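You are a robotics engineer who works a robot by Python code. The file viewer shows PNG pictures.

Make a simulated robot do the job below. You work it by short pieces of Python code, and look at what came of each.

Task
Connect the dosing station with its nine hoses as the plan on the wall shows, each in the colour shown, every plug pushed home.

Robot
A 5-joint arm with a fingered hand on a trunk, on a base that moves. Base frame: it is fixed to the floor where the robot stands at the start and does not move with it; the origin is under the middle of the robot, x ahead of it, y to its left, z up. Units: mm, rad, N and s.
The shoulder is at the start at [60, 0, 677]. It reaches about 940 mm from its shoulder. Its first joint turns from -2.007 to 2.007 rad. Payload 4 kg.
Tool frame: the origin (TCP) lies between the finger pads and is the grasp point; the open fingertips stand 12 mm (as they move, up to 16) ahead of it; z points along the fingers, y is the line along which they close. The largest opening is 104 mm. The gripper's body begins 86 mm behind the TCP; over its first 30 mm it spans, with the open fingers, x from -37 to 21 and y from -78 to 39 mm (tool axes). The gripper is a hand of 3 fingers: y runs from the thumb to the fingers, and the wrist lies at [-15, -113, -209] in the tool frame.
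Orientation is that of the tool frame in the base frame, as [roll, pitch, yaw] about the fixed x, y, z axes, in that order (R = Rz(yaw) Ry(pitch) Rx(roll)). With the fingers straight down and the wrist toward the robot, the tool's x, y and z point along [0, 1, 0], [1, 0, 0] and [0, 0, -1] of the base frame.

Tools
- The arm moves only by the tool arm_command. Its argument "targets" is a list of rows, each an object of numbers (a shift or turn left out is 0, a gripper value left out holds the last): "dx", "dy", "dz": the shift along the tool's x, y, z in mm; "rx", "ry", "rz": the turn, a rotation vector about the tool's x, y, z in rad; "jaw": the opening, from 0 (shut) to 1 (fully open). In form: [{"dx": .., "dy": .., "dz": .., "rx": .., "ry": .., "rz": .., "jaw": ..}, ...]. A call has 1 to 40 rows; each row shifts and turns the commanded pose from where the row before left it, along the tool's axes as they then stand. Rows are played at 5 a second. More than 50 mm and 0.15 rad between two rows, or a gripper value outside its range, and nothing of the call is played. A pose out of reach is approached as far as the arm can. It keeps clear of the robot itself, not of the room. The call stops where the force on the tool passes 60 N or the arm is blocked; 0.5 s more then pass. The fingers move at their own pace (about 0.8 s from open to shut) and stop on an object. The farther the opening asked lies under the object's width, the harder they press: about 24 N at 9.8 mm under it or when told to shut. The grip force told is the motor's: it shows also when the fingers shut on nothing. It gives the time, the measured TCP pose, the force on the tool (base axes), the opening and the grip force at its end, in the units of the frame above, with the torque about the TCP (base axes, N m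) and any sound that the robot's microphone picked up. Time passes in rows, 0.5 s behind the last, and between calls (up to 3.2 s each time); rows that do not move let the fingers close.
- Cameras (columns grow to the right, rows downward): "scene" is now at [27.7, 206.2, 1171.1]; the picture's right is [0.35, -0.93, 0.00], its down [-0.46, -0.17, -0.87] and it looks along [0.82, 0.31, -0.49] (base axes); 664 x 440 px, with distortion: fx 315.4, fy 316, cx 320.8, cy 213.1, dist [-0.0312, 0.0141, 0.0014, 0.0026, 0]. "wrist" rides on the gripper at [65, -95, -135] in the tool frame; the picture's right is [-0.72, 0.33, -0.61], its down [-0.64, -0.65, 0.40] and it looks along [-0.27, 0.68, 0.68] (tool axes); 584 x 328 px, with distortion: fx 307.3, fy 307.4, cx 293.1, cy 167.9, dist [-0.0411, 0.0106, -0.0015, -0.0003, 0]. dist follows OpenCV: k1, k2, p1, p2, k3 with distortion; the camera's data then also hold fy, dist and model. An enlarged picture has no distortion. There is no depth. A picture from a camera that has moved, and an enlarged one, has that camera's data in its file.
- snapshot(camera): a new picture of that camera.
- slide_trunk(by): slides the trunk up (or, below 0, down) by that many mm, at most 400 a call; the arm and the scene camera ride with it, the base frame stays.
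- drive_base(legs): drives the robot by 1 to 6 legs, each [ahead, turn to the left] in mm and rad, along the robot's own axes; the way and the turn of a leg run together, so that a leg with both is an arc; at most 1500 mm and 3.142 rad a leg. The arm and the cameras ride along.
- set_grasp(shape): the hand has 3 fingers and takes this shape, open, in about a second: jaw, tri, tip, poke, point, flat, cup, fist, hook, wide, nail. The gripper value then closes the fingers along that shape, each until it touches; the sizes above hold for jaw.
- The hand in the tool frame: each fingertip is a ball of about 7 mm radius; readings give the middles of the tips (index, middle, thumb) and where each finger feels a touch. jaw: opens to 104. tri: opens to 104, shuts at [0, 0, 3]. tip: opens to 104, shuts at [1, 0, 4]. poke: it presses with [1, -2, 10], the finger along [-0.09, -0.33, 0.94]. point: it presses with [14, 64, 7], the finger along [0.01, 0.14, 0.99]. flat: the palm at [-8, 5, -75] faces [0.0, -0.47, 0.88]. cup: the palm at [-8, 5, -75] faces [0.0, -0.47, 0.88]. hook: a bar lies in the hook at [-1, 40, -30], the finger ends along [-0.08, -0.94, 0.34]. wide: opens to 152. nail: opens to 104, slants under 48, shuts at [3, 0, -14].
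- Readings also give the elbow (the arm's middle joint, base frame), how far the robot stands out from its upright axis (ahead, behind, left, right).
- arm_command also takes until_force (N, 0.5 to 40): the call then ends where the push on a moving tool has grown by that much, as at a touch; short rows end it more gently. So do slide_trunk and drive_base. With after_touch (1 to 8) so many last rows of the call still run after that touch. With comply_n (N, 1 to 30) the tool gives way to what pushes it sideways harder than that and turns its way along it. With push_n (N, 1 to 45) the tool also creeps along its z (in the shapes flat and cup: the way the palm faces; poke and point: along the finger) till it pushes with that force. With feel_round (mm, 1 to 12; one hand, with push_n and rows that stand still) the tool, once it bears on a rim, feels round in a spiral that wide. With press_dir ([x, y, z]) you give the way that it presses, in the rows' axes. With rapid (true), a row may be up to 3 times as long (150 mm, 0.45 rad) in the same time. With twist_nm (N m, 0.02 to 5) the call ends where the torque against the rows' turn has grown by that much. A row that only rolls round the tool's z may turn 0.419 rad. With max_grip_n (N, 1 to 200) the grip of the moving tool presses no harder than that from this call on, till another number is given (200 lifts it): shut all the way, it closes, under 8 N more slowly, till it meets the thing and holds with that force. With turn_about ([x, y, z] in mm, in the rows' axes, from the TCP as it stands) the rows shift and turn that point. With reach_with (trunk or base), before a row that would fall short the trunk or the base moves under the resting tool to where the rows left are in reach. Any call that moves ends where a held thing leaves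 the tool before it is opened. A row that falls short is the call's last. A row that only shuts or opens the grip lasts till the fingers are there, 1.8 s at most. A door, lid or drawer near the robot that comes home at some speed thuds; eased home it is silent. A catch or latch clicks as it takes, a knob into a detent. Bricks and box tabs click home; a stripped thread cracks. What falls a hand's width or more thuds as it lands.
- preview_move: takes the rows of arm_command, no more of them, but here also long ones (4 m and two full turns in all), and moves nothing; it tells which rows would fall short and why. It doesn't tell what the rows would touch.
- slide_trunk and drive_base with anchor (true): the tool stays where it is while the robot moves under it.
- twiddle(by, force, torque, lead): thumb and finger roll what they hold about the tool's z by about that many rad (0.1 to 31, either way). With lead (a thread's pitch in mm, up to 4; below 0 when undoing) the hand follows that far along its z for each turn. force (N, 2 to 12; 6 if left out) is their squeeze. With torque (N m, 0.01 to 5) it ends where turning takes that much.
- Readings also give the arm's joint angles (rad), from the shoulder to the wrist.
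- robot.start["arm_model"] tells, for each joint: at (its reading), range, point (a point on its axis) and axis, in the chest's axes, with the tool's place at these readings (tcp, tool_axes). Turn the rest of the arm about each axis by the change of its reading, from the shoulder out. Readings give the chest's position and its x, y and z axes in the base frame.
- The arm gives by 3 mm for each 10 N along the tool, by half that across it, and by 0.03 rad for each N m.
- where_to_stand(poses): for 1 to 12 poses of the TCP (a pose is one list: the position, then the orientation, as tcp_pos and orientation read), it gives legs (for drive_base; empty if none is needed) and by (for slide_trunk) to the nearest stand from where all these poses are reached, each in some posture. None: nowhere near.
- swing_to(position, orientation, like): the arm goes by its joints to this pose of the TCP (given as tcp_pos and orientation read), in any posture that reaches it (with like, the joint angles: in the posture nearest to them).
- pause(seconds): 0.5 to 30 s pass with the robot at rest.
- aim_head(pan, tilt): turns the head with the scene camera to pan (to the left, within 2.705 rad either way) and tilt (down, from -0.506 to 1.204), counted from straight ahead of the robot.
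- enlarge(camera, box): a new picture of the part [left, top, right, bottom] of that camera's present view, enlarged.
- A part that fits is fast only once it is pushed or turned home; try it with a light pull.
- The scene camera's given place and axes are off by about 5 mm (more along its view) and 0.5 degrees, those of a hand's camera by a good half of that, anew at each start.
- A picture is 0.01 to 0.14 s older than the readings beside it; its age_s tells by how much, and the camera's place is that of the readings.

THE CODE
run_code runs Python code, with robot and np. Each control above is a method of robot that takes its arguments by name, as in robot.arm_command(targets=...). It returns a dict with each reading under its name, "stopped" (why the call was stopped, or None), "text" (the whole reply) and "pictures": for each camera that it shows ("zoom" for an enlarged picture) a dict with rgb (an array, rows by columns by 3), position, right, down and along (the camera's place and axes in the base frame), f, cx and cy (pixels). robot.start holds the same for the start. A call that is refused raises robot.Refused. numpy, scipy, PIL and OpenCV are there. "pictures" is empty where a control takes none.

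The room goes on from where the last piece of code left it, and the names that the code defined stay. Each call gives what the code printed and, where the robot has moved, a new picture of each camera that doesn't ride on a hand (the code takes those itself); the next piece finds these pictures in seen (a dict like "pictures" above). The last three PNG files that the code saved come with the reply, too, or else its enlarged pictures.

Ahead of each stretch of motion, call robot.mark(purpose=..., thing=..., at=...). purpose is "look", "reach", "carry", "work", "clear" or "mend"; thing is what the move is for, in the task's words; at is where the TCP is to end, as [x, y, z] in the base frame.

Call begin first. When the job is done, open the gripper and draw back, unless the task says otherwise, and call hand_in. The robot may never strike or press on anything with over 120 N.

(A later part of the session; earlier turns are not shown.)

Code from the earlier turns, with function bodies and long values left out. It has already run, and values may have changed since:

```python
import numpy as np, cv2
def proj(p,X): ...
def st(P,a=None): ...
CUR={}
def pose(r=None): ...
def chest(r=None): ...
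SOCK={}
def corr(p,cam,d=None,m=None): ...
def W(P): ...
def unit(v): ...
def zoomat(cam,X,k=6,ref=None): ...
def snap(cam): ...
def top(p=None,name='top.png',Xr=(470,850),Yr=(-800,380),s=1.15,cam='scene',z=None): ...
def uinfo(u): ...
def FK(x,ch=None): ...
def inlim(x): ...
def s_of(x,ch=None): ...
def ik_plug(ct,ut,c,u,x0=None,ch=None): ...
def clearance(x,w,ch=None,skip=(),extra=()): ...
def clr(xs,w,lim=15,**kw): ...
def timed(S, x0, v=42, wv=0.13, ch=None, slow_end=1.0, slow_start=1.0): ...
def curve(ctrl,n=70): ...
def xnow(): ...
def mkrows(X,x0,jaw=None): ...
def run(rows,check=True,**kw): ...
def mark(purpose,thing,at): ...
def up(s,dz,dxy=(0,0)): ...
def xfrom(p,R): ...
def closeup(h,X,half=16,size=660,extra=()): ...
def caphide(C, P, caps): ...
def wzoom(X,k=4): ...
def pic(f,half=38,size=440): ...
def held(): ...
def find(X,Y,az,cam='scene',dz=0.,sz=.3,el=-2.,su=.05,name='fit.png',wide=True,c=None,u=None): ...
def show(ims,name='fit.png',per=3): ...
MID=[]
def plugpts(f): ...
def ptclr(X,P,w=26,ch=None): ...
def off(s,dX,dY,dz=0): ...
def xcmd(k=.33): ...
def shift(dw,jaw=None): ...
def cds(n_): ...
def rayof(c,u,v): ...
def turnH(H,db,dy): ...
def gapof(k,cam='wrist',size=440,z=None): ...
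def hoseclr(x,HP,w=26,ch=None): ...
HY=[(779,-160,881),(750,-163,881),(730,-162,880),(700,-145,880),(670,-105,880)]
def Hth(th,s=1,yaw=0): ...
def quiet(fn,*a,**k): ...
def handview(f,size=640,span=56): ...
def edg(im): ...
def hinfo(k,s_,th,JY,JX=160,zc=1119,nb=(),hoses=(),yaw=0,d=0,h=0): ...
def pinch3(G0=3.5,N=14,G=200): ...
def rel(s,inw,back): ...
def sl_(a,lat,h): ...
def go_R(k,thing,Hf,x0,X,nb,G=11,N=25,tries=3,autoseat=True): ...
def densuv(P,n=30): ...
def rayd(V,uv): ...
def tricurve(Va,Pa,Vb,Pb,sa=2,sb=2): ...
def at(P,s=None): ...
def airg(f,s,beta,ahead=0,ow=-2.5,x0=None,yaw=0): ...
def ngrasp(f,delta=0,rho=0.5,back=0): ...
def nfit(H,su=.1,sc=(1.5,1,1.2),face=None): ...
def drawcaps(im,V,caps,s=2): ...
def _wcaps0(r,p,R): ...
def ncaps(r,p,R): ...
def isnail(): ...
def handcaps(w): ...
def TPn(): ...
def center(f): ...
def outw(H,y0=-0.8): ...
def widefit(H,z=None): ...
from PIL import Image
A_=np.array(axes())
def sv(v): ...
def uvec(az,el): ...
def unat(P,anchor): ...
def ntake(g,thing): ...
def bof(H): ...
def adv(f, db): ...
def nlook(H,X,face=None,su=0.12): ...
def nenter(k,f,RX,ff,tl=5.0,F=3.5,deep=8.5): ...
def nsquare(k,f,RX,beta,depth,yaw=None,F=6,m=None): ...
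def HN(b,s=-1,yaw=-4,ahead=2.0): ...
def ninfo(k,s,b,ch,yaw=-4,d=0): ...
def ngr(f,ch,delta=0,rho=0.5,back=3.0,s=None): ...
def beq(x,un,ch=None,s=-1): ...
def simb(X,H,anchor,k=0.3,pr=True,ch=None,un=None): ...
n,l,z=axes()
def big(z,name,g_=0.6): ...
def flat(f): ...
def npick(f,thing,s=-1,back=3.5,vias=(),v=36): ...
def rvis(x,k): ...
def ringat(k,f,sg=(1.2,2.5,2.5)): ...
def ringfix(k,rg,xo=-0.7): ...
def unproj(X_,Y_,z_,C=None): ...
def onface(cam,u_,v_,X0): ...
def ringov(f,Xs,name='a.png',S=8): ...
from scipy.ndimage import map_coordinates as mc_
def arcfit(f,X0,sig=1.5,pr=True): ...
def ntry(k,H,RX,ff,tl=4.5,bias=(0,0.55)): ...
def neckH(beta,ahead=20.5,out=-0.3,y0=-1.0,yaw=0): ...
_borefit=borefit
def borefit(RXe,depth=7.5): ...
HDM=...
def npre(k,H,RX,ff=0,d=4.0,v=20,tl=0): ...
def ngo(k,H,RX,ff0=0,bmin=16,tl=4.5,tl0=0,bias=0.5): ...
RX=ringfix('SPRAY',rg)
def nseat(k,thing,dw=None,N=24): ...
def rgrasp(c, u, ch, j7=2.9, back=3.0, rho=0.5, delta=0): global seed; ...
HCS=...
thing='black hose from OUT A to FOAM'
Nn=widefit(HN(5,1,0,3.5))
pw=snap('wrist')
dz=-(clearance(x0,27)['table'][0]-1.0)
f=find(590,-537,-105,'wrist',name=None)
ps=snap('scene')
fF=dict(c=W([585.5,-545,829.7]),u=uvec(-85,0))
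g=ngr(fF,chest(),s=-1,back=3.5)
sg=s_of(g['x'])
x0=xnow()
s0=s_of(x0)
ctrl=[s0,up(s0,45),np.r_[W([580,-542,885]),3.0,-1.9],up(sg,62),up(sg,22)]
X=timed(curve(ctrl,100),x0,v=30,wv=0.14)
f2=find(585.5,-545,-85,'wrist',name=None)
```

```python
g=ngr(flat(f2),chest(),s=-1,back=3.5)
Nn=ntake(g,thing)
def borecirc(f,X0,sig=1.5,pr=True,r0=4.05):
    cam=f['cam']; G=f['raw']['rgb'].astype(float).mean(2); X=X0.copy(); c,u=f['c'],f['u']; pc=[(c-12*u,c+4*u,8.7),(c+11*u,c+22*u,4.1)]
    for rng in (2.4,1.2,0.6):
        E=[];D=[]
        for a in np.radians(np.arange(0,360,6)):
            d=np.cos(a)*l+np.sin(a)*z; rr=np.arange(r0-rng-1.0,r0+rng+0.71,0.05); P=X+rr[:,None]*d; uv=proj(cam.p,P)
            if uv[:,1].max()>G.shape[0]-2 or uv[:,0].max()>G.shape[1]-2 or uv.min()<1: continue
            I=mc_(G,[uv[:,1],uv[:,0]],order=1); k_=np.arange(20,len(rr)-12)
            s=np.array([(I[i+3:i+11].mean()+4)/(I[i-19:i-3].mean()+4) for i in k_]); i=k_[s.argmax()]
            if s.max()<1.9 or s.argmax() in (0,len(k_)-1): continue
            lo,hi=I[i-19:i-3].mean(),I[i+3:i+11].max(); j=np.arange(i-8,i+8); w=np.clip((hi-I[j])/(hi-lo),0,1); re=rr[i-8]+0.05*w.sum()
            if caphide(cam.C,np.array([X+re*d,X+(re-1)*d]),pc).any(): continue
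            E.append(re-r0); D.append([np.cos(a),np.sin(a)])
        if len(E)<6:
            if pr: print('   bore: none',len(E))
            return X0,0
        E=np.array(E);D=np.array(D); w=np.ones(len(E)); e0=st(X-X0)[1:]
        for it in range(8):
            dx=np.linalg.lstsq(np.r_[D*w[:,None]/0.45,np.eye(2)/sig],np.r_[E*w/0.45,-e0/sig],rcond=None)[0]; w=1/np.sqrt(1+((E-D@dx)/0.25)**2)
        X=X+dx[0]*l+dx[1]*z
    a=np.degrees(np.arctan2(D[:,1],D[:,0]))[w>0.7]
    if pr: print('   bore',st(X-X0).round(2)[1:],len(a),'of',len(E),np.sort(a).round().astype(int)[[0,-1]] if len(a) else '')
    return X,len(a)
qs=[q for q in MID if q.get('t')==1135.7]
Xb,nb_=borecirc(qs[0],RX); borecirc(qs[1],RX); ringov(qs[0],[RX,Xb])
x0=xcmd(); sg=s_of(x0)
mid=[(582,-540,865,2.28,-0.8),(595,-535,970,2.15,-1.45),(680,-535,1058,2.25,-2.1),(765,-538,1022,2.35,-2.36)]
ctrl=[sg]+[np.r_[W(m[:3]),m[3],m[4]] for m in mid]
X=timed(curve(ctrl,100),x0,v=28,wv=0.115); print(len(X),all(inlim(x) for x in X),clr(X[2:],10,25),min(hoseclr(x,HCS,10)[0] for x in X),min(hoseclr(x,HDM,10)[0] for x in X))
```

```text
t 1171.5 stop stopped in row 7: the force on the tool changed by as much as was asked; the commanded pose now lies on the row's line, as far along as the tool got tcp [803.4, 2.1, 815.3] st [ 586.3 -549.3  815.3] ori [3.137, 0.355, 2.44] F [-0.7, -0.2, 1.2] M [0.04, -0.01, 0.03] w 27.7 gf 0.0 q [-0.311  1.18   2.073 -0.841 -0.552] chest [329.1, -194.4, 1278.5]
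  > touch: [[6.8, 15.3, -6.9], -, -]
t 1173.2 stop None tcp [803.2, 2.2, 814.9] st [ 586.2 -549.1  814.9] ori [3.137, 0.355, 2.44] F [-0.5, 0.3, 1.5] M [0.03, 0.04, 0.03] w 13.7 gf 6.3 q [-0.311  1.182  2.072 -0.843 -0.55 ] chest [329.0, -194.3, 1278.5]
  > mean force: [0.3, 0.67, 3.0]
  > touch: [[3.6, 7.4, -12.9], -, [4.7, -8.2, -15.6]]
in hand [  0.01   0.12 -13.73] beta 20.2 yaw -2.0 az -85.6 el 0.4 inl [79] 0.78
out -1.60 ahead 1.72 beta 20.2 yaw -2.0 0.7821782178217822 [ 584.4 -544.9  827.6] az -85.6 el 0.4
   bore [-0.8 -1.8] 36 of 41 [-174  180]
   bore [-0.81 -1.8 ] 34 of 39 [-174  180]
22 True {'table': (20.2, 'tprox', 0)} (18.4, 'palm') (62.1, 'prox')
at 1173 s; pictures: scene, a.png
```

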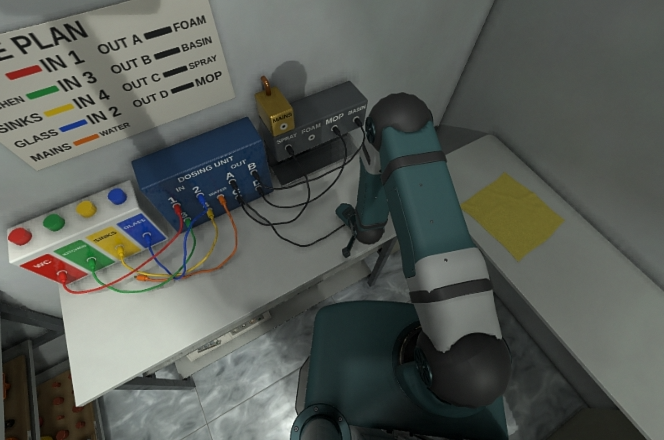

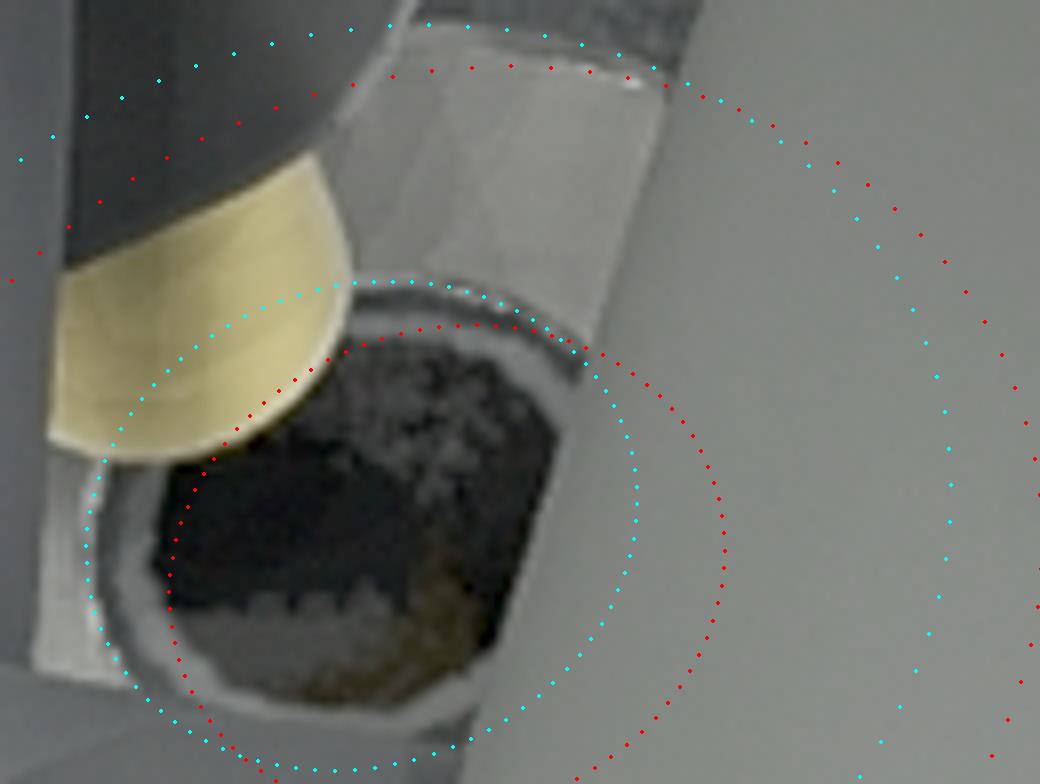

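```python
mark('carry',thing,ctrl[-1][:3])
r=run(mkrows(X,x0),False,max_grip_n=24)
MID[:]=[]
Nn=widefit(HN(26,-1,-3,2.0)); print(outw(Nn),uinfo(Nn['u']))
Nn=nfit(Nn,su=.2); print(outw(Nn),uinfo(Nn['u']),Nn['frac'])
show([pic(Nn)])
pw=snap('wrist'); Image.fromarray(pw['rgb']).resize((1168,656),Image.LANCZOS).save('c.png')
```

```text
t 1178.1 stop None tcp [923.8, 132.1, 1021.1] st [ 763.  -537.3 1021.1] ori [-1.866, 0.522, -1.579] F [-0.5, -0.1, -0.5] M [0.01, 0.03, -0.04] w 11.1 gf 10.7 q [-0.464  0.803  1.936 -0.393 -2.365] chest [329.2, -194.3, 1278.5]
  > touch: [[3.3, 7.5, -14.2], -, [1.9, -8.8, -14.3]]
   wide [  1.3  -0.9 -14.8] out -1.42 ahead 0.91 beta 33.8 yaw -2.4 0.9
out -1.42 ahead 0.91 beta 33.8 yaw -2.4 az 11.3 el 18.2
in hand [  1.8   -1.21 -14.38] beta 41.9 yaw -3.6 az 3.4 el 14.9 inl [96] 0.92
out -0.74 ahead 1.05 beta 41.9 yaw -3.6 az 3.4 el 14.9 0.9230769230769231
at 1182 s; pictures: scene, fit.png, c.png
```

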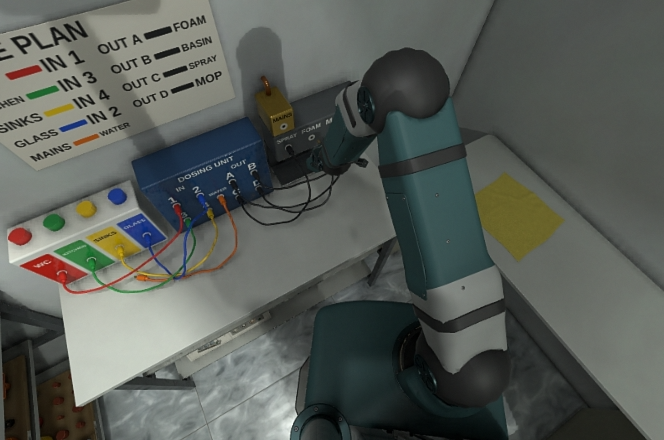

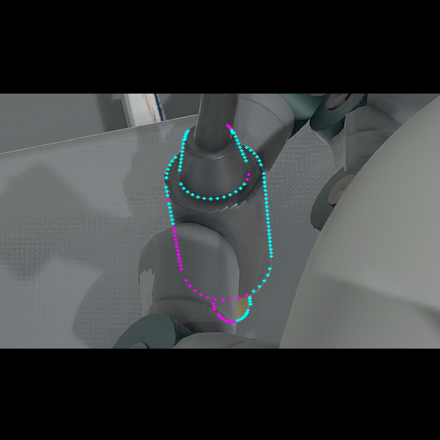

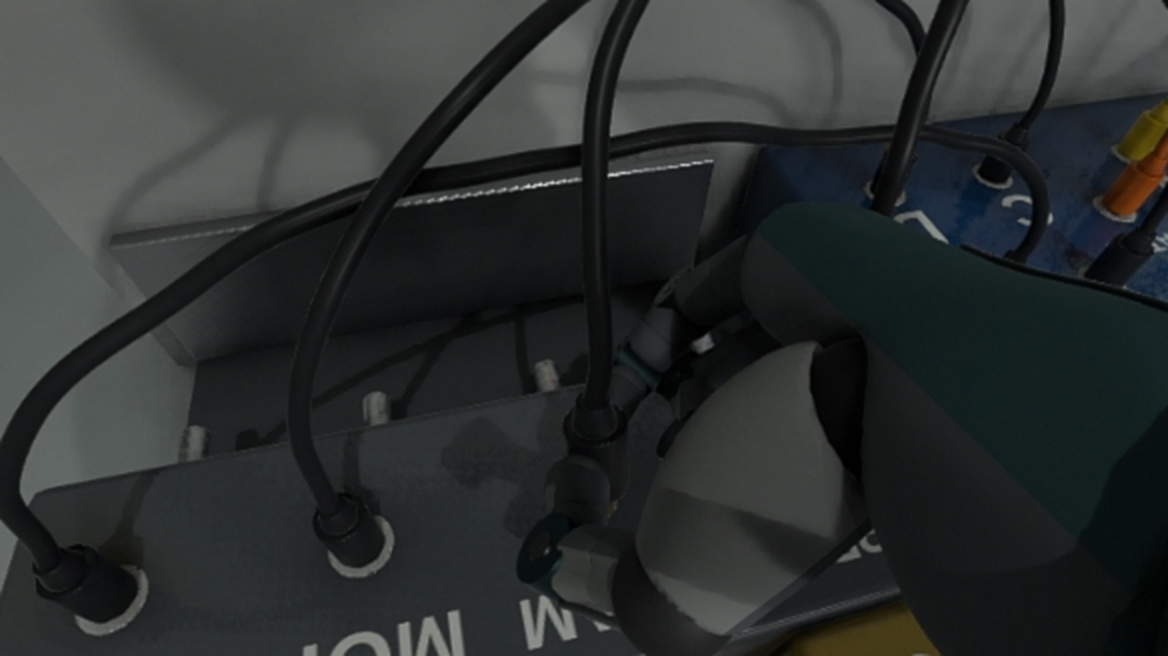

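```python
def ringboth(f,RX):
    Xb,nb_=borecirc(f,RX); Xa,na,_=arcfit(f,Xb if nb_>=12 else RX,sig=1.5 if nb_<12 else 0.5)
    if nb_>=12: return (Xb+Xa)/2 if na>=8 and np.linalg.norm(Xa-Xb)<0.8 else Xb,True
    return (Xa,True) if na>=10 else (RX,False)
def ngo2(k,H,RX,ff0=0,bmin=20,tl=5.0,tb=0,bias=1.1,offs=(-1.2,-1.8)):
    f0=nlook(H,RX)
    if not held(): return f0,RX,False
    Hp=adv(f0,ff0); x0=xfrom(*f0['pose']); ch=chest()
    xs,e=ik_plug(Hp['ct'],Hp['ut'],RX-29.2*n,n,x0,ch)
    u=FK(xs)[1]@turnH(Hp,tb,0)['ut']
    xs,e=ik_plug(Hp['ct'],Hp['ut'],RX-4*n+offs[0]*l+offs[1]*z-25.2*u,u,xs,ch); assert e<.1 and inlim(xs)
    ss=s_of(xs); s0=s_of(x0); m=0.25*s0+0.75*ss; m[:3]-=n*max(0,(m[:3]-ss[:3])@n+9)
    X=timed(curve([s0,m,ss],30),x0,v=20,wv=0.13); print(len(X),clr(X,10,6))
    mark('carry',thing,ss[:3]); run(mkrows(X,x0),False)
    f=nlook(Hp,RX); X,seen_=ringboth(f,RX)
    f2=nlook(f,X); d=bof(f2)-bof(f)
    if not held() or f2['frac']<0.72 or bof(f2)<bmin or not seen_: return f2,X,False
    ff=float(np.clip(1.2*d,-4.5,4.5)) if abs(d)>0.45 else 0.0
    print('   ff',round(ff,1))
    nenter(k,f2,X+bias*z,ff,tl=tl)
    if not held(): return f2,X,False
    f=nlook(adv(f2,ff),X,face=X,su=0.1)
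    return f,X,f['err'][0]>2.6 and f['frac']>0.65
RX=SOCK['FOAM']-0.7*n-0.3*l-0.6*z
f,RX4,ok=ngo2('FOAM',adv(Nn,5),RX,0.5,tb=5); print(ok)
show([pic(q) for q in MID[-3:]]+[closeup(f,RX4)])
```

```text
t 1178.1 out -0.46 ahead 1.45 beta 44.4 yaw -5.7 az 0.2 el 15.3 fit 0.95 err [-34.9  -2.3  22.6]
7 {}
t 1184.4 stop None tcp [940.8, 153.9, 1000.4] st [ 790.4 -533.  1000.4] ori [-2.172, 0.354, -1.767] F [-0.5, 0.1, -0.2] M [0.02, -0.02, 0.0] w 11.1 gf 11.2 q [-0.48   0.883  1.609  0.175 -2.279] chest [329.2, -194.3, 1278.5]
  > touch: [[4.3, 6.3, -13.9], -, [3.2, -8.7, -13.9]]
   t 1184.4 out -0.59 ahead 1.38 beta 42.8 yaw -4.3 az -1.5 el -2.6 fit 0.95 err [-5.1  1.7 -1.7]
   bore [0.94 1.46] 12 of 12 [-60   6]
   arc [-0.27 -0.11] 13 of 14 (np.float64(-50.0), np.float64(-2.0))
   t 1184.4 out -1.19 ahead 1.44 beta 41.0 yaw -2.4 az 1.1 el -2.9 fit 0.95 err [-5.1  2.5 -2.7]
   ff -2.2
t 1188.0 stop stopped in row 8: the force on the tool changed by as much as was asked; the commanded pose now lies on the row's line, as far along as the tool got tcp [950.0, 156.7, 1002.7] st [ 799.  -537.3 1002.7] ori [-2.174, 0.352, -1.766] F [-0.8, 0.5, -1.1] M [-0.03, -0.01, -0.03] w 11.0 gf 18.2 q [-0.476  0.899  1.566  0.204 -2.283] chest [329.3, -194.0, 1278.5]
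  > touch: [[0.9, 7.4, -12.1], -, [2.7, -9.0, -14.1]]
   t 1188.0 out -1.91 ahead 2.15 beta 39.6 yaw -3.2 az 1.8 el -1.6 fit 0.93 err [ 5.  -0.2 -0. ]
True
at 1188 s; pictures: scene, fit.png
```

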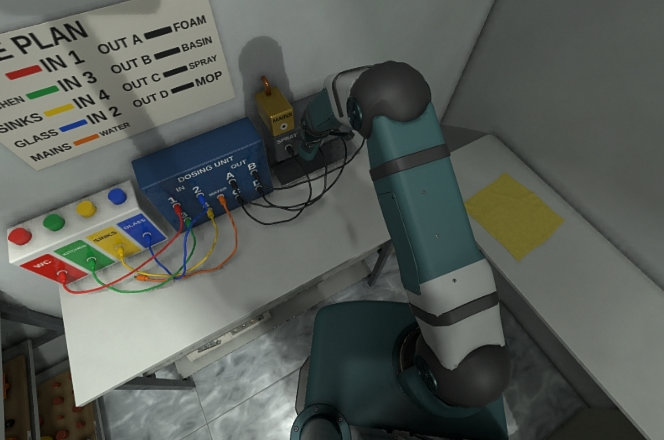

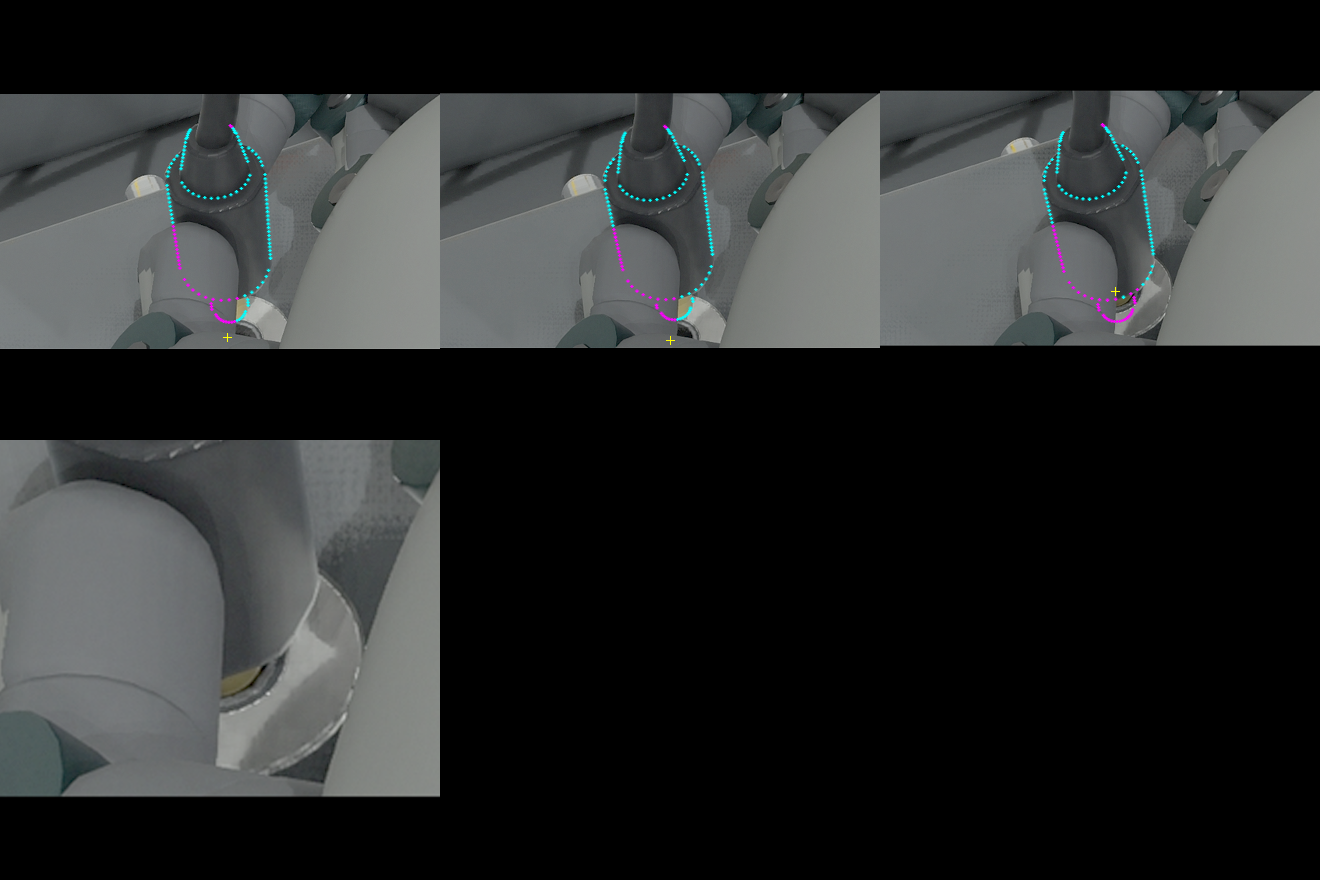

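```python
mark('work',thing,SOCK['FOAM']-14*n)
f,B=nsquare('FOAM',f,RX4,32,6.0,yaw=-3.0,m=3)
print((A_@np.array(CUR['force'])).round(1))
ok=False
if held() and f['err'][0]>2.5 and f['frac']>0.7:
    lat=f['u']-n*(f['u']@n); d=20*lat; d*=min(1,1.8/np.linalg.norm(d))
    ok=nseat('FOAM',thing,dw=d)
print(ok)
f=_borefit(RX4,13 if ok else 8); show([pic(MID[-1]),pic(f)])
```

```text
{'disp': (7.8, 'tprox', 0)} [-0.  -0.3  0.1]
t 1189.1 stop None tcp [948.8, 157.1, 1002.7] st [ 798.4 -536.2 1002.7] ori [-2.268, 0.34, -1.926] F [-2.5, -0.7, -1.3] M [0.01, 0.02, 0.03] w 10.5 gf 10.8 q [-0.478  0.918  1.492  0.326 -2.14 ] chest [329.0, -194.3, 1278.5]
  > touch: [[3.2, 8.4, -12.2], -, [3.0, -8.5, -15.0]]
   t 1189.1 out -1.93 ahead 1.58 beta 33.5 yaw -3.1 az -0.9 el -0.9 fit 0.93 err [ 3.9 -1.5 -0.1]
[-2.3  1.2 -1.3]
t 1191.1 stop None tcp [959.6, 164.8, 999.7] st [ 811.5 -538.   999.7] ori [-2.277, 0.336, -1.933] F [-13.6, -12.6, -3.5] M [0.04, -0.11, 0.2] w 11.1 gf 24.0 q [-0.482  0.962  1.408  0.374 -2.133] chest [328.2, -196.4, 1278.5]
  > mean force: [-10.0, -7.43, -3.88]
  > touch: [[2.3, 7.2, -11.7], -, [4.6, -8.5, -16.8]]
  > heard: snap
   tips [3.1, 11.7, -14.0] [5.1, -13.0, -17.0] mid [-9.0, -1.7, -58.9]
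t 1192.6 stop None tcp [956.9, 162.4, 1002.1] st [ 807.9 -537.9 1002.1] ori [-2.27, 0.34, -1.93] F [2.1, 4.6, -2.0] M [-0.04, 0.02, -0.06] w 9.5 gf 24.2 q [-0.478  0.941  1.445  0.349 -2.136] chest [328.6, -194.1, 1278.3]
  > mean force: [-0.06, 1.43, -2.61]
  > touch: [[1.7, 8.5, -13.1], -, [3.0, -8.1, -15.0]]
   tips [2.6, 12.0, -13.1] [3.1, -13.5, -15.3] mid [-9.0, -1.7, -58.9]
    pull 4.7
t 1194.2 stop None tcp [956.9, 160.4, 1002.7] st [ 806.5 -539.3 1002.7] ori [-2.27, 0.338, -1.929] F [-0.2, -0.2, -0.1] M [0.02, 0.01, 0.01] w 27.9 gf 0.0 q [-0.478  0.941  1.443  0.353 -2.136] chest [329.5, -194.9, 1277.1]
  > mean force: [0.16, 1.78, -0.78]
True
   arc [-0.2 -1.2] 21 of 22 (np.float64(-22.0), np.float64(90.0))
   out -3.83 ahead -1.65 beta 31.6 yaw -2.5 az 0.8 el -0.1 [95] 0.93 tip-ring [12.9  0.3 -0.2]
at 1194 s; pictures: scene, fit.png
```

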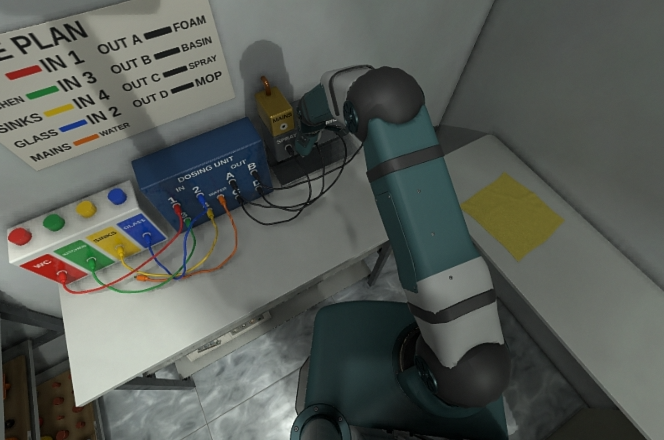

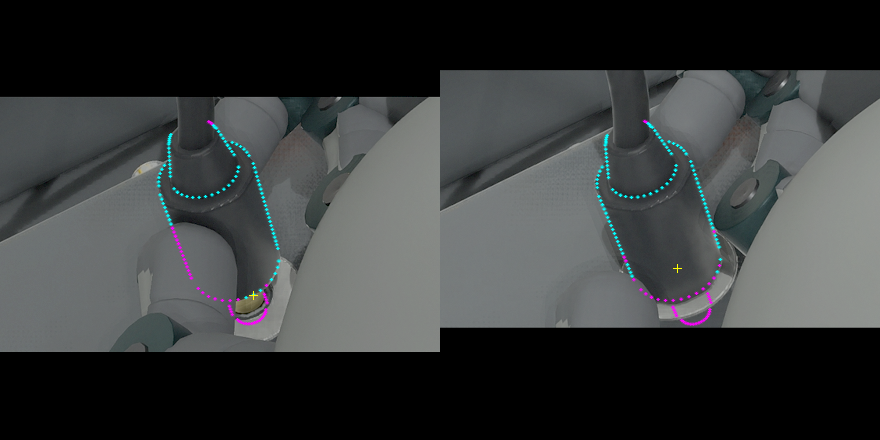

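```python
zsO=zoomat('scene',W([690,-50,840]),4); big(zsO,'a.png',0.8); VsO=corr(zsO,'scene')
x0=xnow(); s0=s_of(x0); p,R=FK(x0); d=unit(-R[:,2]+n*(R[:,2]@n))
sH=np.r_[W([590,-90,965]),2.45,0.55]
ctrl=[s0,s0+np.r_[22*d-16*n+6*z,0,0],np.r_[W([735,-520,1085]),2.65,-1.8],np.r_[W([640,-330,1110]),2.6,-0.6],np.r_[W([590,-120,1040]),2.5,0.35],sH]
X=timed(curve(ctrl,110),x0,v=44,wv=0.14); print(len(X),all(inlim(x) for x in X),clr(X,27,15),[hoseclr(x,HCS,27)[0] for x in X[:6]],st(d))
```

```text
21 True {'disp': (4.4, 'tprox', 0), 'plug FOAM': (2.7, 'tip', 0)} [(16.9, 'm1'), (14.8, 'prox'), (22.2, 'prox'), (43.5, 'prox'), (57.1, 'mid'), (68.8, 'mid')] [-0.     0.699  0.715]
at 1194 s; pictures: a.png
```

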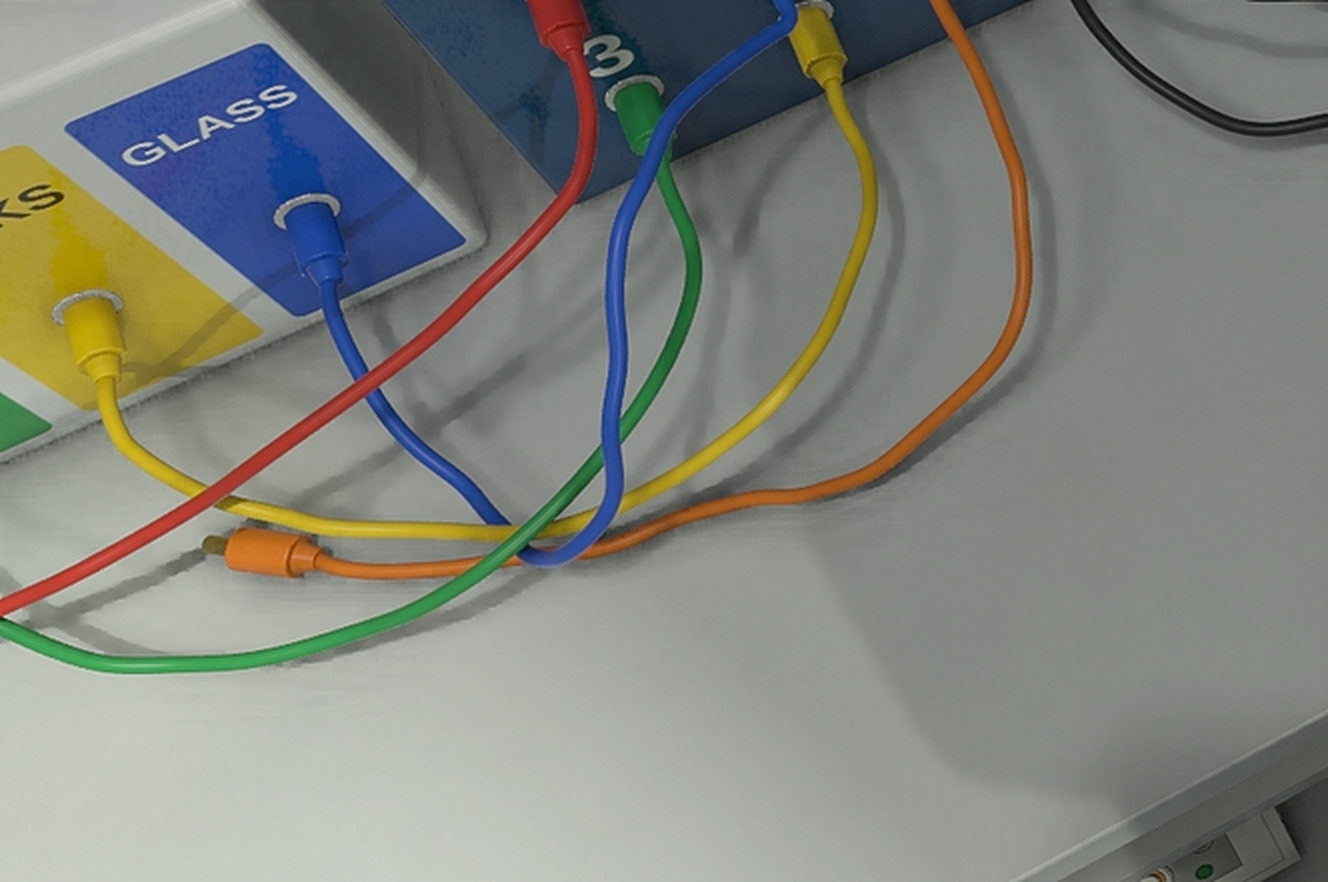

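```python
thing='orange hose from WATER to MAINS'; k='MAINS'
mark('reach',thing,sH[:3]); run(mkrows(X,x0,27),False)
im=gapof('FOAM','scene')
zwO=wzoom(W([680,-50,835]),1.5); VwO=corr(zwO,'wrist'); big(zwO,'b.png',0.8)
print(cds('tricurve'))
```

```text
t 1198.9 stop None tcp [488.7, 341.5, 963.8] st [589.9 -86.5 963.8] ori [-3.108, -0.341, 2.45] F [0.4, -0.6, 0.6] M [-0.01, 0.02, 0.06] w 27.2 gf 0.2 q [-1.196  0.796  2.065 -0.408  0.553] chest [329.4, -194.8, 1277.1]
FOAM gap to SOCK 0.3 to ring 0.7 [94] 0.95 ring [0.3 0.2 0.5] 63 63
tricurve: np .array Va 'position' [] C1 =>Ca; np .array Vb 'position' [] C1 =>Cb; build_list0 =>out; np .array densuv Pb C1 get_iter q swap build_list0 swap get_iter for_iter =>q; rayd Vb, q 0.5 + sb / 0.5 - C2 list_append jump_backwar end_for swap =>q; C1 =>Db; Pa get_iter for_iter =>q; rayd Va np .array q float C2 0.5 + sa / 0.5 - C2 =>a; None =>best; Db get_iter for_iter =>b; np .linalg .lstsq np .c_ a, b unary_negati build_tuple2 [] Cb, Ca - None ('rcond',) C3 0 [] =>t; Ca t 0 [] a * + =>P1; Cb t 1 [] b * + =>P2; np .linalg .norm P1 P2 - C1 =>e; best pop_jump_if_ e best 0 [] bool(<) pop_jump_if_ jump_backwar e P1 P2 + 2 / build_tuple2 =>best; jump_backwar end_for out .append np .r_ st best 1 [] C1 best 0 [] build_tuple2 [] C1 jump_backwar end_for np .array out C1 return_value swap swap =>q; reraise
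at 1199 s; pictures: scene, b.png
```

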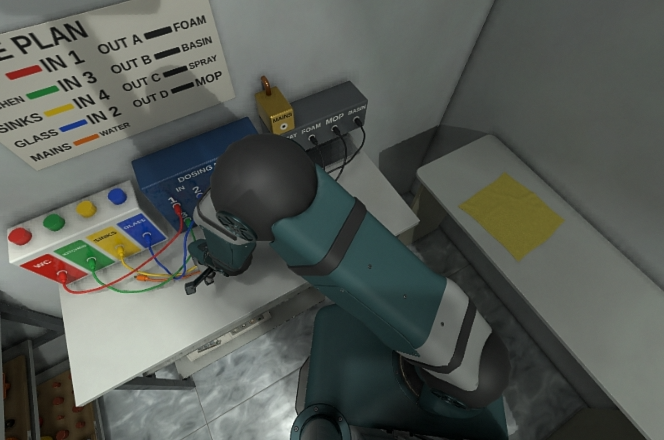

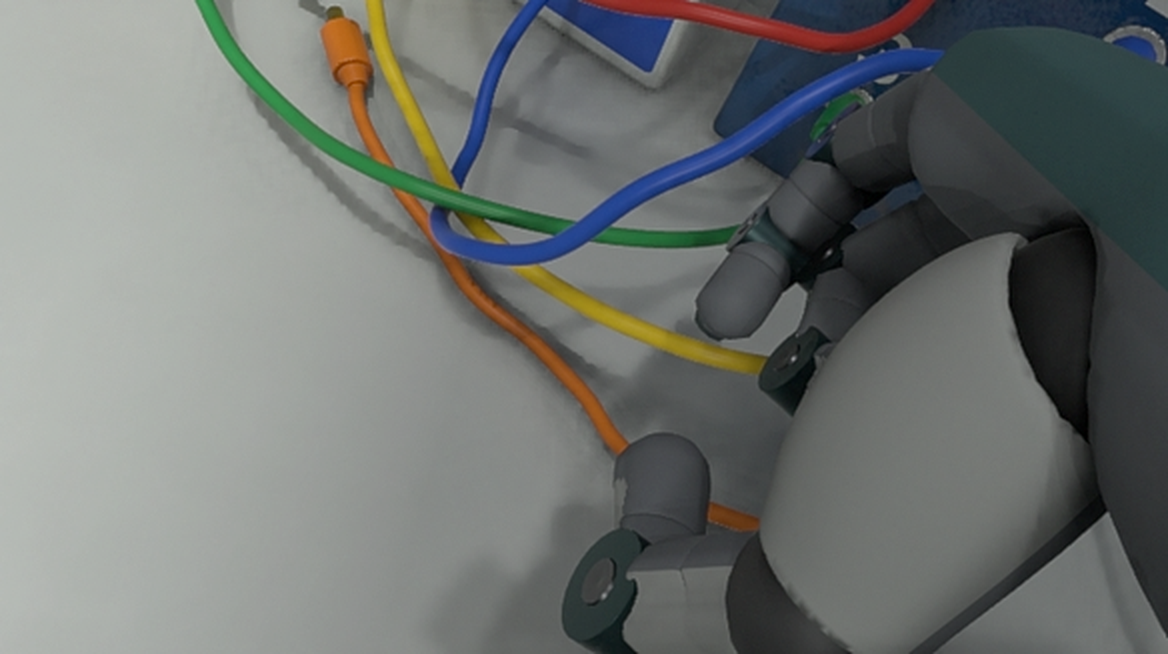

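```python
oS=[(340,567),(400,572),(470,565),(600,549),(650,530),(700,510),(760,497),(820,490),(870,472),(920,433),(980,378),(1018,310),(1022,220),(1000,130),(965,50)]
oW=[(356,90),(362,120),(385,165),(410,205),(440,245),(465,283),(500,316),(540,348),(575,383),(600,418),(622,448)]
oW2=[(622,448),(660,485),(710,513),(757,524)]
P=tricurve(VsO,oS[:11],VwO,oW+oW2[1:]); print(P.round(1))
yS=[(400,528),(480,532),(560,528),(630,500),(700,460),(760,415),(815,352)]
yW=[(375,0),(385,55),(410,110),(440,172),(480,228),(535,275),(600,315),(680,345),(760,364)]
PY=tricurve(VsO,yS,VwO,yW); print(PY.round(1))
gS_=[(200,665),(300,648),(400,617),(470,577),(530,528),(580,478),(630,415),(670,355)]
gW=[(205,0),(230,50),(270,100),(330,147),(400,180),(470,205),(560,228),(650,238),(735,235)]
PG=tricurve(VsO,gS_,VwO,gW); print(PG.round(1))
bS=[(545,558),(580,545),(608,510),(612,440),(618,350),(618,250),(650,165),(700,90)]
bW=[(440,215),(450,243),(490,255),(545,250),(590,225),(630,193),(700,160),(770,125),(830,88),(900,62)]
PB_=tricurve(VsO,bS,VwO,bW); print(PB_.round(1))
print(st(np.array(VwO['position'])))
```

```text
[[ 716.5   82.1  811.4    0. ]
 [ 690.2   55.   836.1    0. ]
 [ 692.9   38.5  811.6    0. ]
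 [ 667.1  -10.1  826.7    0.3]
 [ 670.3  -26.9  816.2    0.3]
 [ 670.2  -45.5  813.     0.2]
 [ 661.7  -68.1  817.7    0. ]
 [ 650.9  -89.9  822.3    0.1]
 [ 611.4 -118.8  899.6    0. ]
 [ 637.7 -135.   855.8    0. ]
 [1003.  -113.1  138.     0.3]]
[[ 693.    42.6  861.6    0.1]
 [ 672.2   15.1  871.1    0.1]
 [ 650.3  -14.8  888.9    0.2]
 [ 650.8  -38.5  883.9    0.1]
 [ 650.3  -66.1  889.2    0.2]
 [ 644.9  -93.8  911.     0. ]
 [ 683.  -112.6  866.4    1.4]]
[[688.2 125.7 841.6   0. ]
 [680.8  95.2 833.9   0.1]
 [654.4  48.  872.7   0.1]
 [650.6  19.  884.6   0.1]
 [657.7  -4.5 884.7   0.2]
 [667.7 -25.2 883.9   0.4]
 [683.  -47.9 882.6   0.2]
 [692.8 -70.  892.8   0.1]]
[[ 637.    -9.7  899.1    0. ]
 [ 633.3  -22.8  903.8    0.1]
 [ 631.1  -39.2  922.6    0.1]
 [ 629.   -58.4  970.2    0.1]
 [ 654.5  -71.1  977.4    0. ]
 [ 688.9  -82.2  978.5    0. ]
 [ 722.4  -96.1  969.4    7.8]
 [ 770.2 -107.   934.6   26.3]]
[ 498.876  -82.552 1117.159]
at 1199 s; pictures: none, as the robot has not moved
```

```python
def onz(V,uv,z_,s_=2):
    C,d=rayof(V,(uv[0]+.5)/s_-.5,(uv[1]+.5)/s_-.5); return st(C+d*(z_-C[2])/d[2])
OS=np.array([onz(VsO,q,824.6) for q in oS[:10]]); OW=np.array([onz(VwO,q,824.6) for q in oW]); print(OS.round(0)[:,:2].tolist()); print(OW.round(0)[:,:2].tolist())
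print(np.array(HY).round(0).tolist())
for zy in (835,850,865): print(zy,[onz(VsO,q,zy).round(0)[:2].tolist() for q in yS[3:]],[onz(VwO,q,zy).round(0)[:2].tolist() for q in yW[5:]])
HY2=np.array([onz(VsO,q,zz) for q,zz in zip(yS,(838,838,840,843,847,852,858))])
HB2=np.array([onz(VsO,q,zz) for q,zz in zip(bS,(836,845,862,895,925,945,955,962))]); print(HB2.round(0).tolist())
for P,az in (((646,-103),103),((636,-75),104),((627,-55),105)):
    g=ngr(dict(c=W([*P,829.7]),u=uvec(az,0)),chest(),s=1,back=0); print(P,g['x'].round(2),g['beta'],hoseclr(g['x'],HY2,20)[0],hoseclr(g['x'],HB2,20)[0])
```

```text
[[710.0, 78.0], [697.0, 59.0], [687.0, 35.0], [669.0, -10.0], [667.0, -28.0], [665.0, -47.0], [659.0, -69.0], [650.0, -90.0], [648.0, -109.0], [653.0, -132.0]]
[[715.0, 84.0], [704.0, 72.0], [692.0, 51.0], [684.0, 31.0], [676.0, 11.0], [669.0, -6.0], [666.0, -24.0], [664.0, -43.0], [661.0, -61.0], [655.0, -76.0], [650.0, -89.0]]
[[779, -160, 881], [750, -163, 881], [730, -162, 880], [700, -145, 880], [670, -105, 880]]
835 [[677.0, -28.0], [679.0, -56.0], [685.0, -82.0], [700.0, -109.0]] [[683.0, -26.0], [684.0, -55.0], [693.0, -86.0], [707.0, -115.0]]
850 [[669.0, -31.0], [671.0, -59.0], [678.0, -84.0], [692.0, -111.0]] [[673.0, -29.0], [674.0, -56.0], [683.0, -86.0], [696.0, -114.0]]
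865 [[661.0, -34.0], [664.0, -61.0], [670.0, -86.0], [684.0, -113.0]] [[663.0, -32.0], [665.0, -58.0], [673.0, -85.0], [685.0, -112.0]]
[[670.0, 7.0, 836.0], [664.0, -8.0, 845.0], [663.0, -25.0, 862.0], [671.0, -42.0, 895.0], [686.0, -60.0, 925.0], [711.0, -76.0, 945.0], [731.0, -97.0, 955.0], [746.0, -123.0, 962.0]]
(646, -103) [-1.13  1.24  1.68 -0.46  0.35] 12.6 (-7.3, 'mid') (39.1, 'palm')
(636, -75) [-1.18  1.25  1.66 -0.46  0.39] 14.1 (-9.2, 'mid') (20.0, 'palm')
(627, -55) [-1.22  1.25  1.65 -0.46  0.42] 15.1 (-1.0, 'mid') (5.9, 'prox')
at 1199 s; pictures: none, as the robot has not moved
```

```python
def gp(P,az): return s_of(ngr(dict(c=W([*P,829.7]),u=uvec(az,0)),chest(),s=1,back=0)['x'])
sA=gp((648,-106),102); x0=xnow(); s0=s_of(x0)
ctrl=[s0,off(sA,-50,-5,70),off(sA,-38,-4,14),off(sA,-10,-1,12),up(sA,9)]
X=timed(curve(ctrl,80),x0,v=22,wv=0.12); print(len(X),all(inlim(x) for x in X),clr(X,20,8))
mark('reach',thing,sA[:3]); run(mkrows(X,x0,20),False)
zw=wzoom(W([648,-106,825]),3); big(zw,'b.png',0.8)
V=corr(zw,'wrist'); print([proj(V,W([a,b_,824.6])).round(0)*2 for a,b_ in OS[6:,:2]])
```

```text
12 True {'table': (7.3, 'tprox', 11)}
t 1201.6 stop None tcp [543.8, 366.1, 825.2] st [ 646.9 -106.4  825.2] ori [3.135, -0.224, 2.543] F [-0.8, -0.8, 1.1] M [0.0, -0.03, 0.01] w 19.7 gf 0.1 q [-1.122  1.21   1.707 -0.461  0.36 ] chest [329.4, -194.9, 1277.1]
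[array([366.,   8.]), array([474., 194.]), array([606., 342.]), array([804., 456.])]
at 1202 s; pictures: scene, b.png
```

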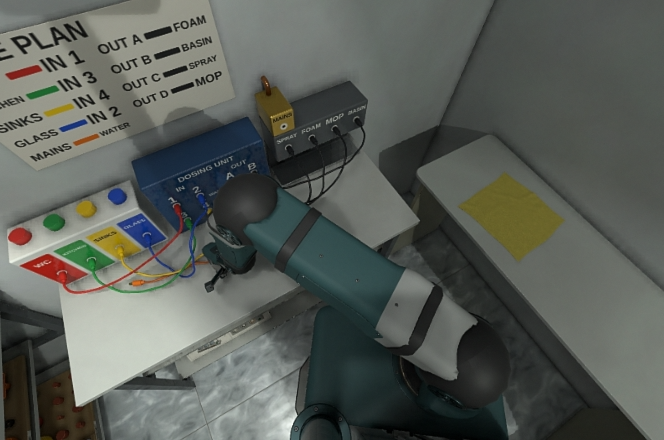

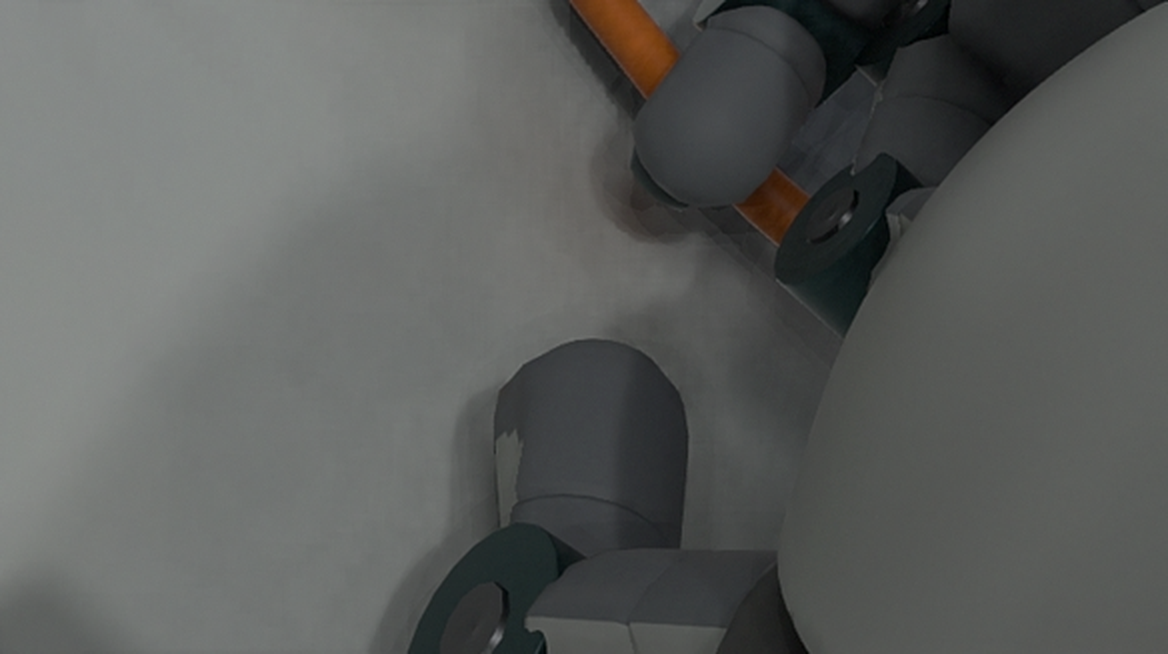

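```python
mark('mend',thing,pose()[0]+10*z)
run(shift(10*z),False)
zw=wzoom(W([660,-100,830]),2); big(zw,'b.png',0.8)
V=corr(zw,'wrist'); print([proj(V,W([a,b_,824.6])).round(0)*2 for a,b_ in OS[6:,:2]])
zs=zoomat('scene',W([680,-50,840]),5); big(zs,'a.png',0.8)
```

```text
t 1202.3 stop None tcp [543.8, 365.7, 835.4] st [ 646.6 -106.7  835.4] ori [3.133, -0.224, 2.543] F [-1.0, -0.6, -0.5] M [0.04, -0.03, -0.02] w 19.7 gf 0.0 q [-1.122  1.183  1.726 -0.454  0.358] chest [329.4, -194.8, 1277.1]
[array([416., 214.]), array([484., 336.]), array([568., 430.]), array([696., 504.])]
at 1202 s; pictures: scene, b.png, a.png
```

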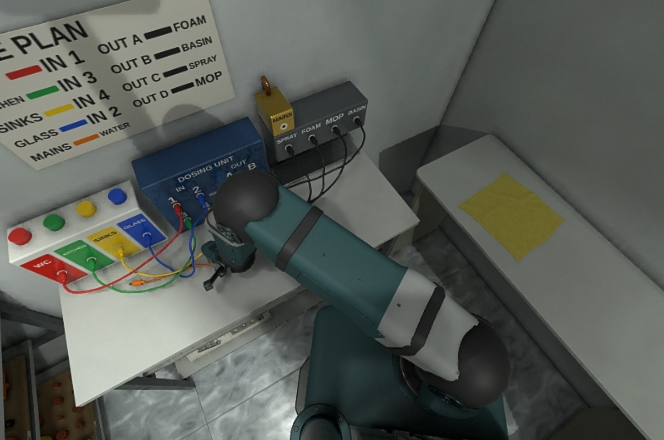

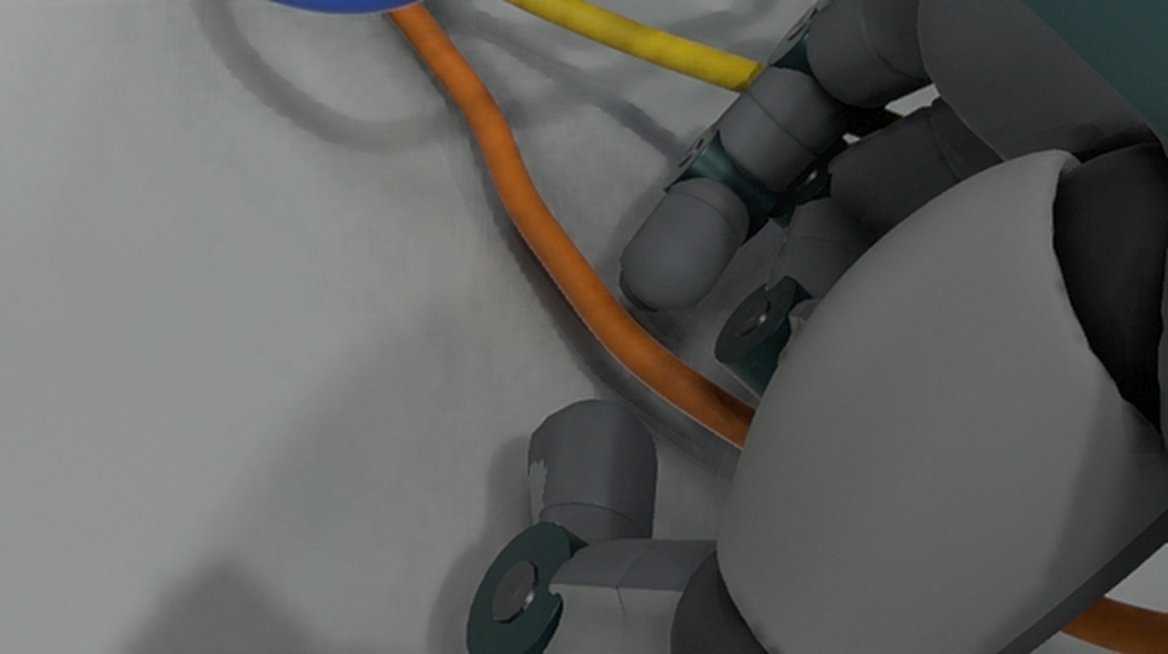

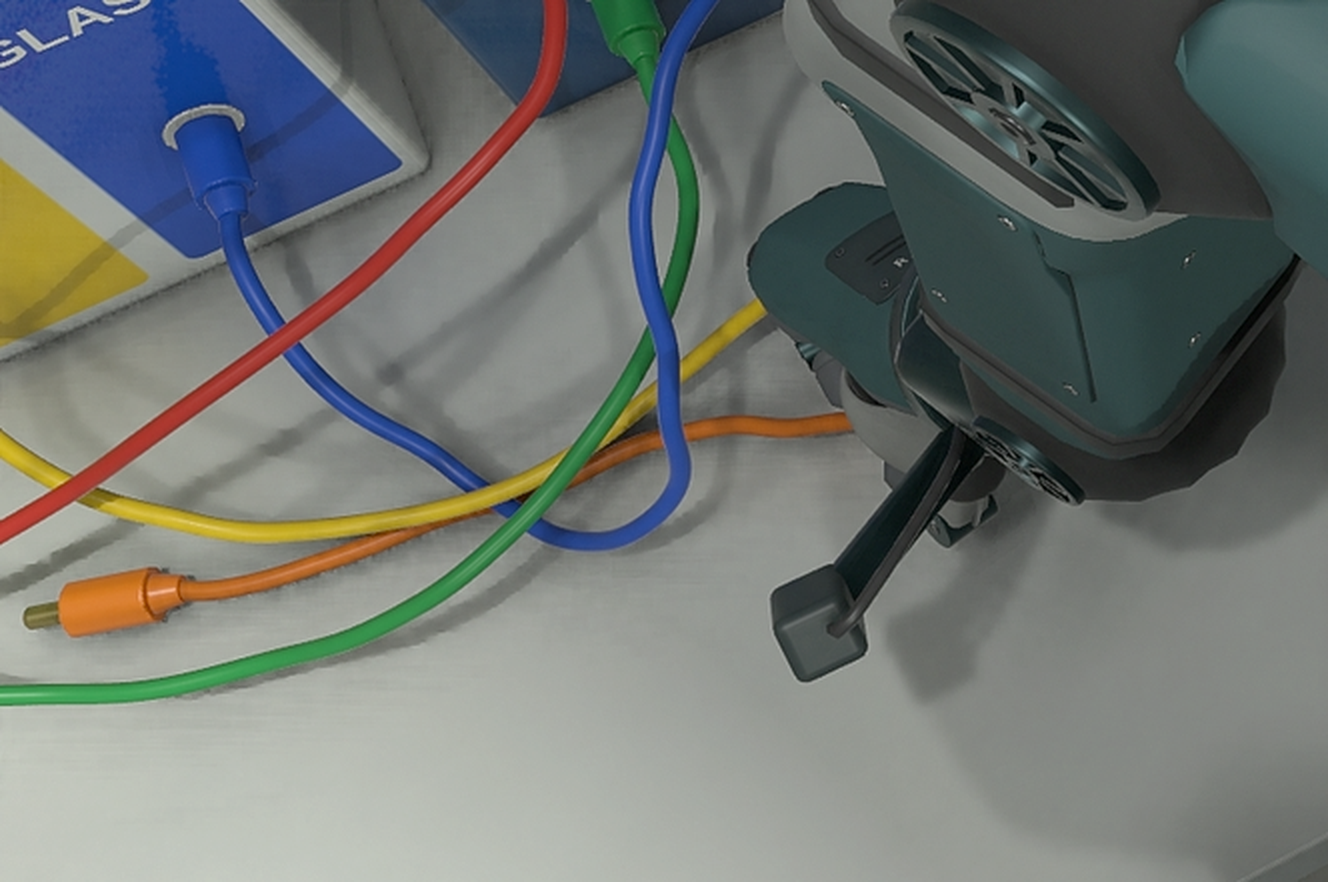

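```python
Vs=corr(zs,'scene')
for zz in (824.6,830,836):
    print(zz,[onz(V,q,zz).round(0)[:2].tolist() for q in [(420,25),(480,105),(520,195),(570,275),(620,335),(690,392),(745,425)]],[onz(Vs,q,zz).round(0)[:2].tolist() for q in [(650,440),(720,425),(790,426),(845,422)]])
p,R=pose(); print([st(p+R@np.array(t)).round(1) for t in CUR['fingertips']])
for zz in (850,860,870,880): print(zz,[onz(V,q,zz).round(0)[:2].tolist() for q in [(530,0),(640,42),(750,75)]],[onz(Vs,q,zz).round(0)[:2].tolist() for q in [(640,405),(700,355),(755,312)]])
```

```text
824.6 [[690.0, -44.0], [685.0, -62.0], [676.0, -78.0], [670.0, -94.0], [668.0, -106.0], [669.0, -121.0], [671.0, -131.0]] [[691.0, -41.0], [685.0, -62.0], [674.0, -81.0], [667.0, -96.0]]
830 [[685.0, -46.0], [680.0, -63.0], [671.0, -79.0], [666.0, -94.0], [664.0, -106.0], [665.0, -120.0], [667.0, -130.0]] [[688.0, -43.0], [682.0, -63.0], [671.0, -81.0], [664.0, -97.0]]
836 [[679.0, -48.0], [675.0, -64.0], [667.0, -79.0], [661.0, -93.0], [659.0, -105.0], [660.0, -119.0], [662.0, -129.0]] [[685.0, -44.0], [679.0, -64.0], [668.0, -82.0], [661.0, -97.0]]
[array([ 662.8, -104.3,  849. ]), array([ 646. , -126.4,  878.3]), array([ 629.3, -111.6,  850. ])]
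850 [[686.0, -60.0], [696.0, -77.0], [709.0, -94.0]] [[689.0, -47.0], [696.0, -68.0], [701.0, -87.0]]
860 [[676.0, -62.0], [685.0, -78.0], [697.0, -94.0]] [[684.0, -49.0], [691.0, -70.0], [696.0, -89.0]]
870 [[665.0, -64.0], [674.0, -79.0], [684.0, -94.0]] [[679.0, -51.0], [685.0, -72.0], [690.0, -90.0]]
880 [[655.0, -67.0], [663.0, -80.0], [672.0, -94.0]] [[673.0, -53.0], [680.0, -73.0], [685.0, -92.0]]
at 1202 s; pictures: none, as the robot has not moved
```

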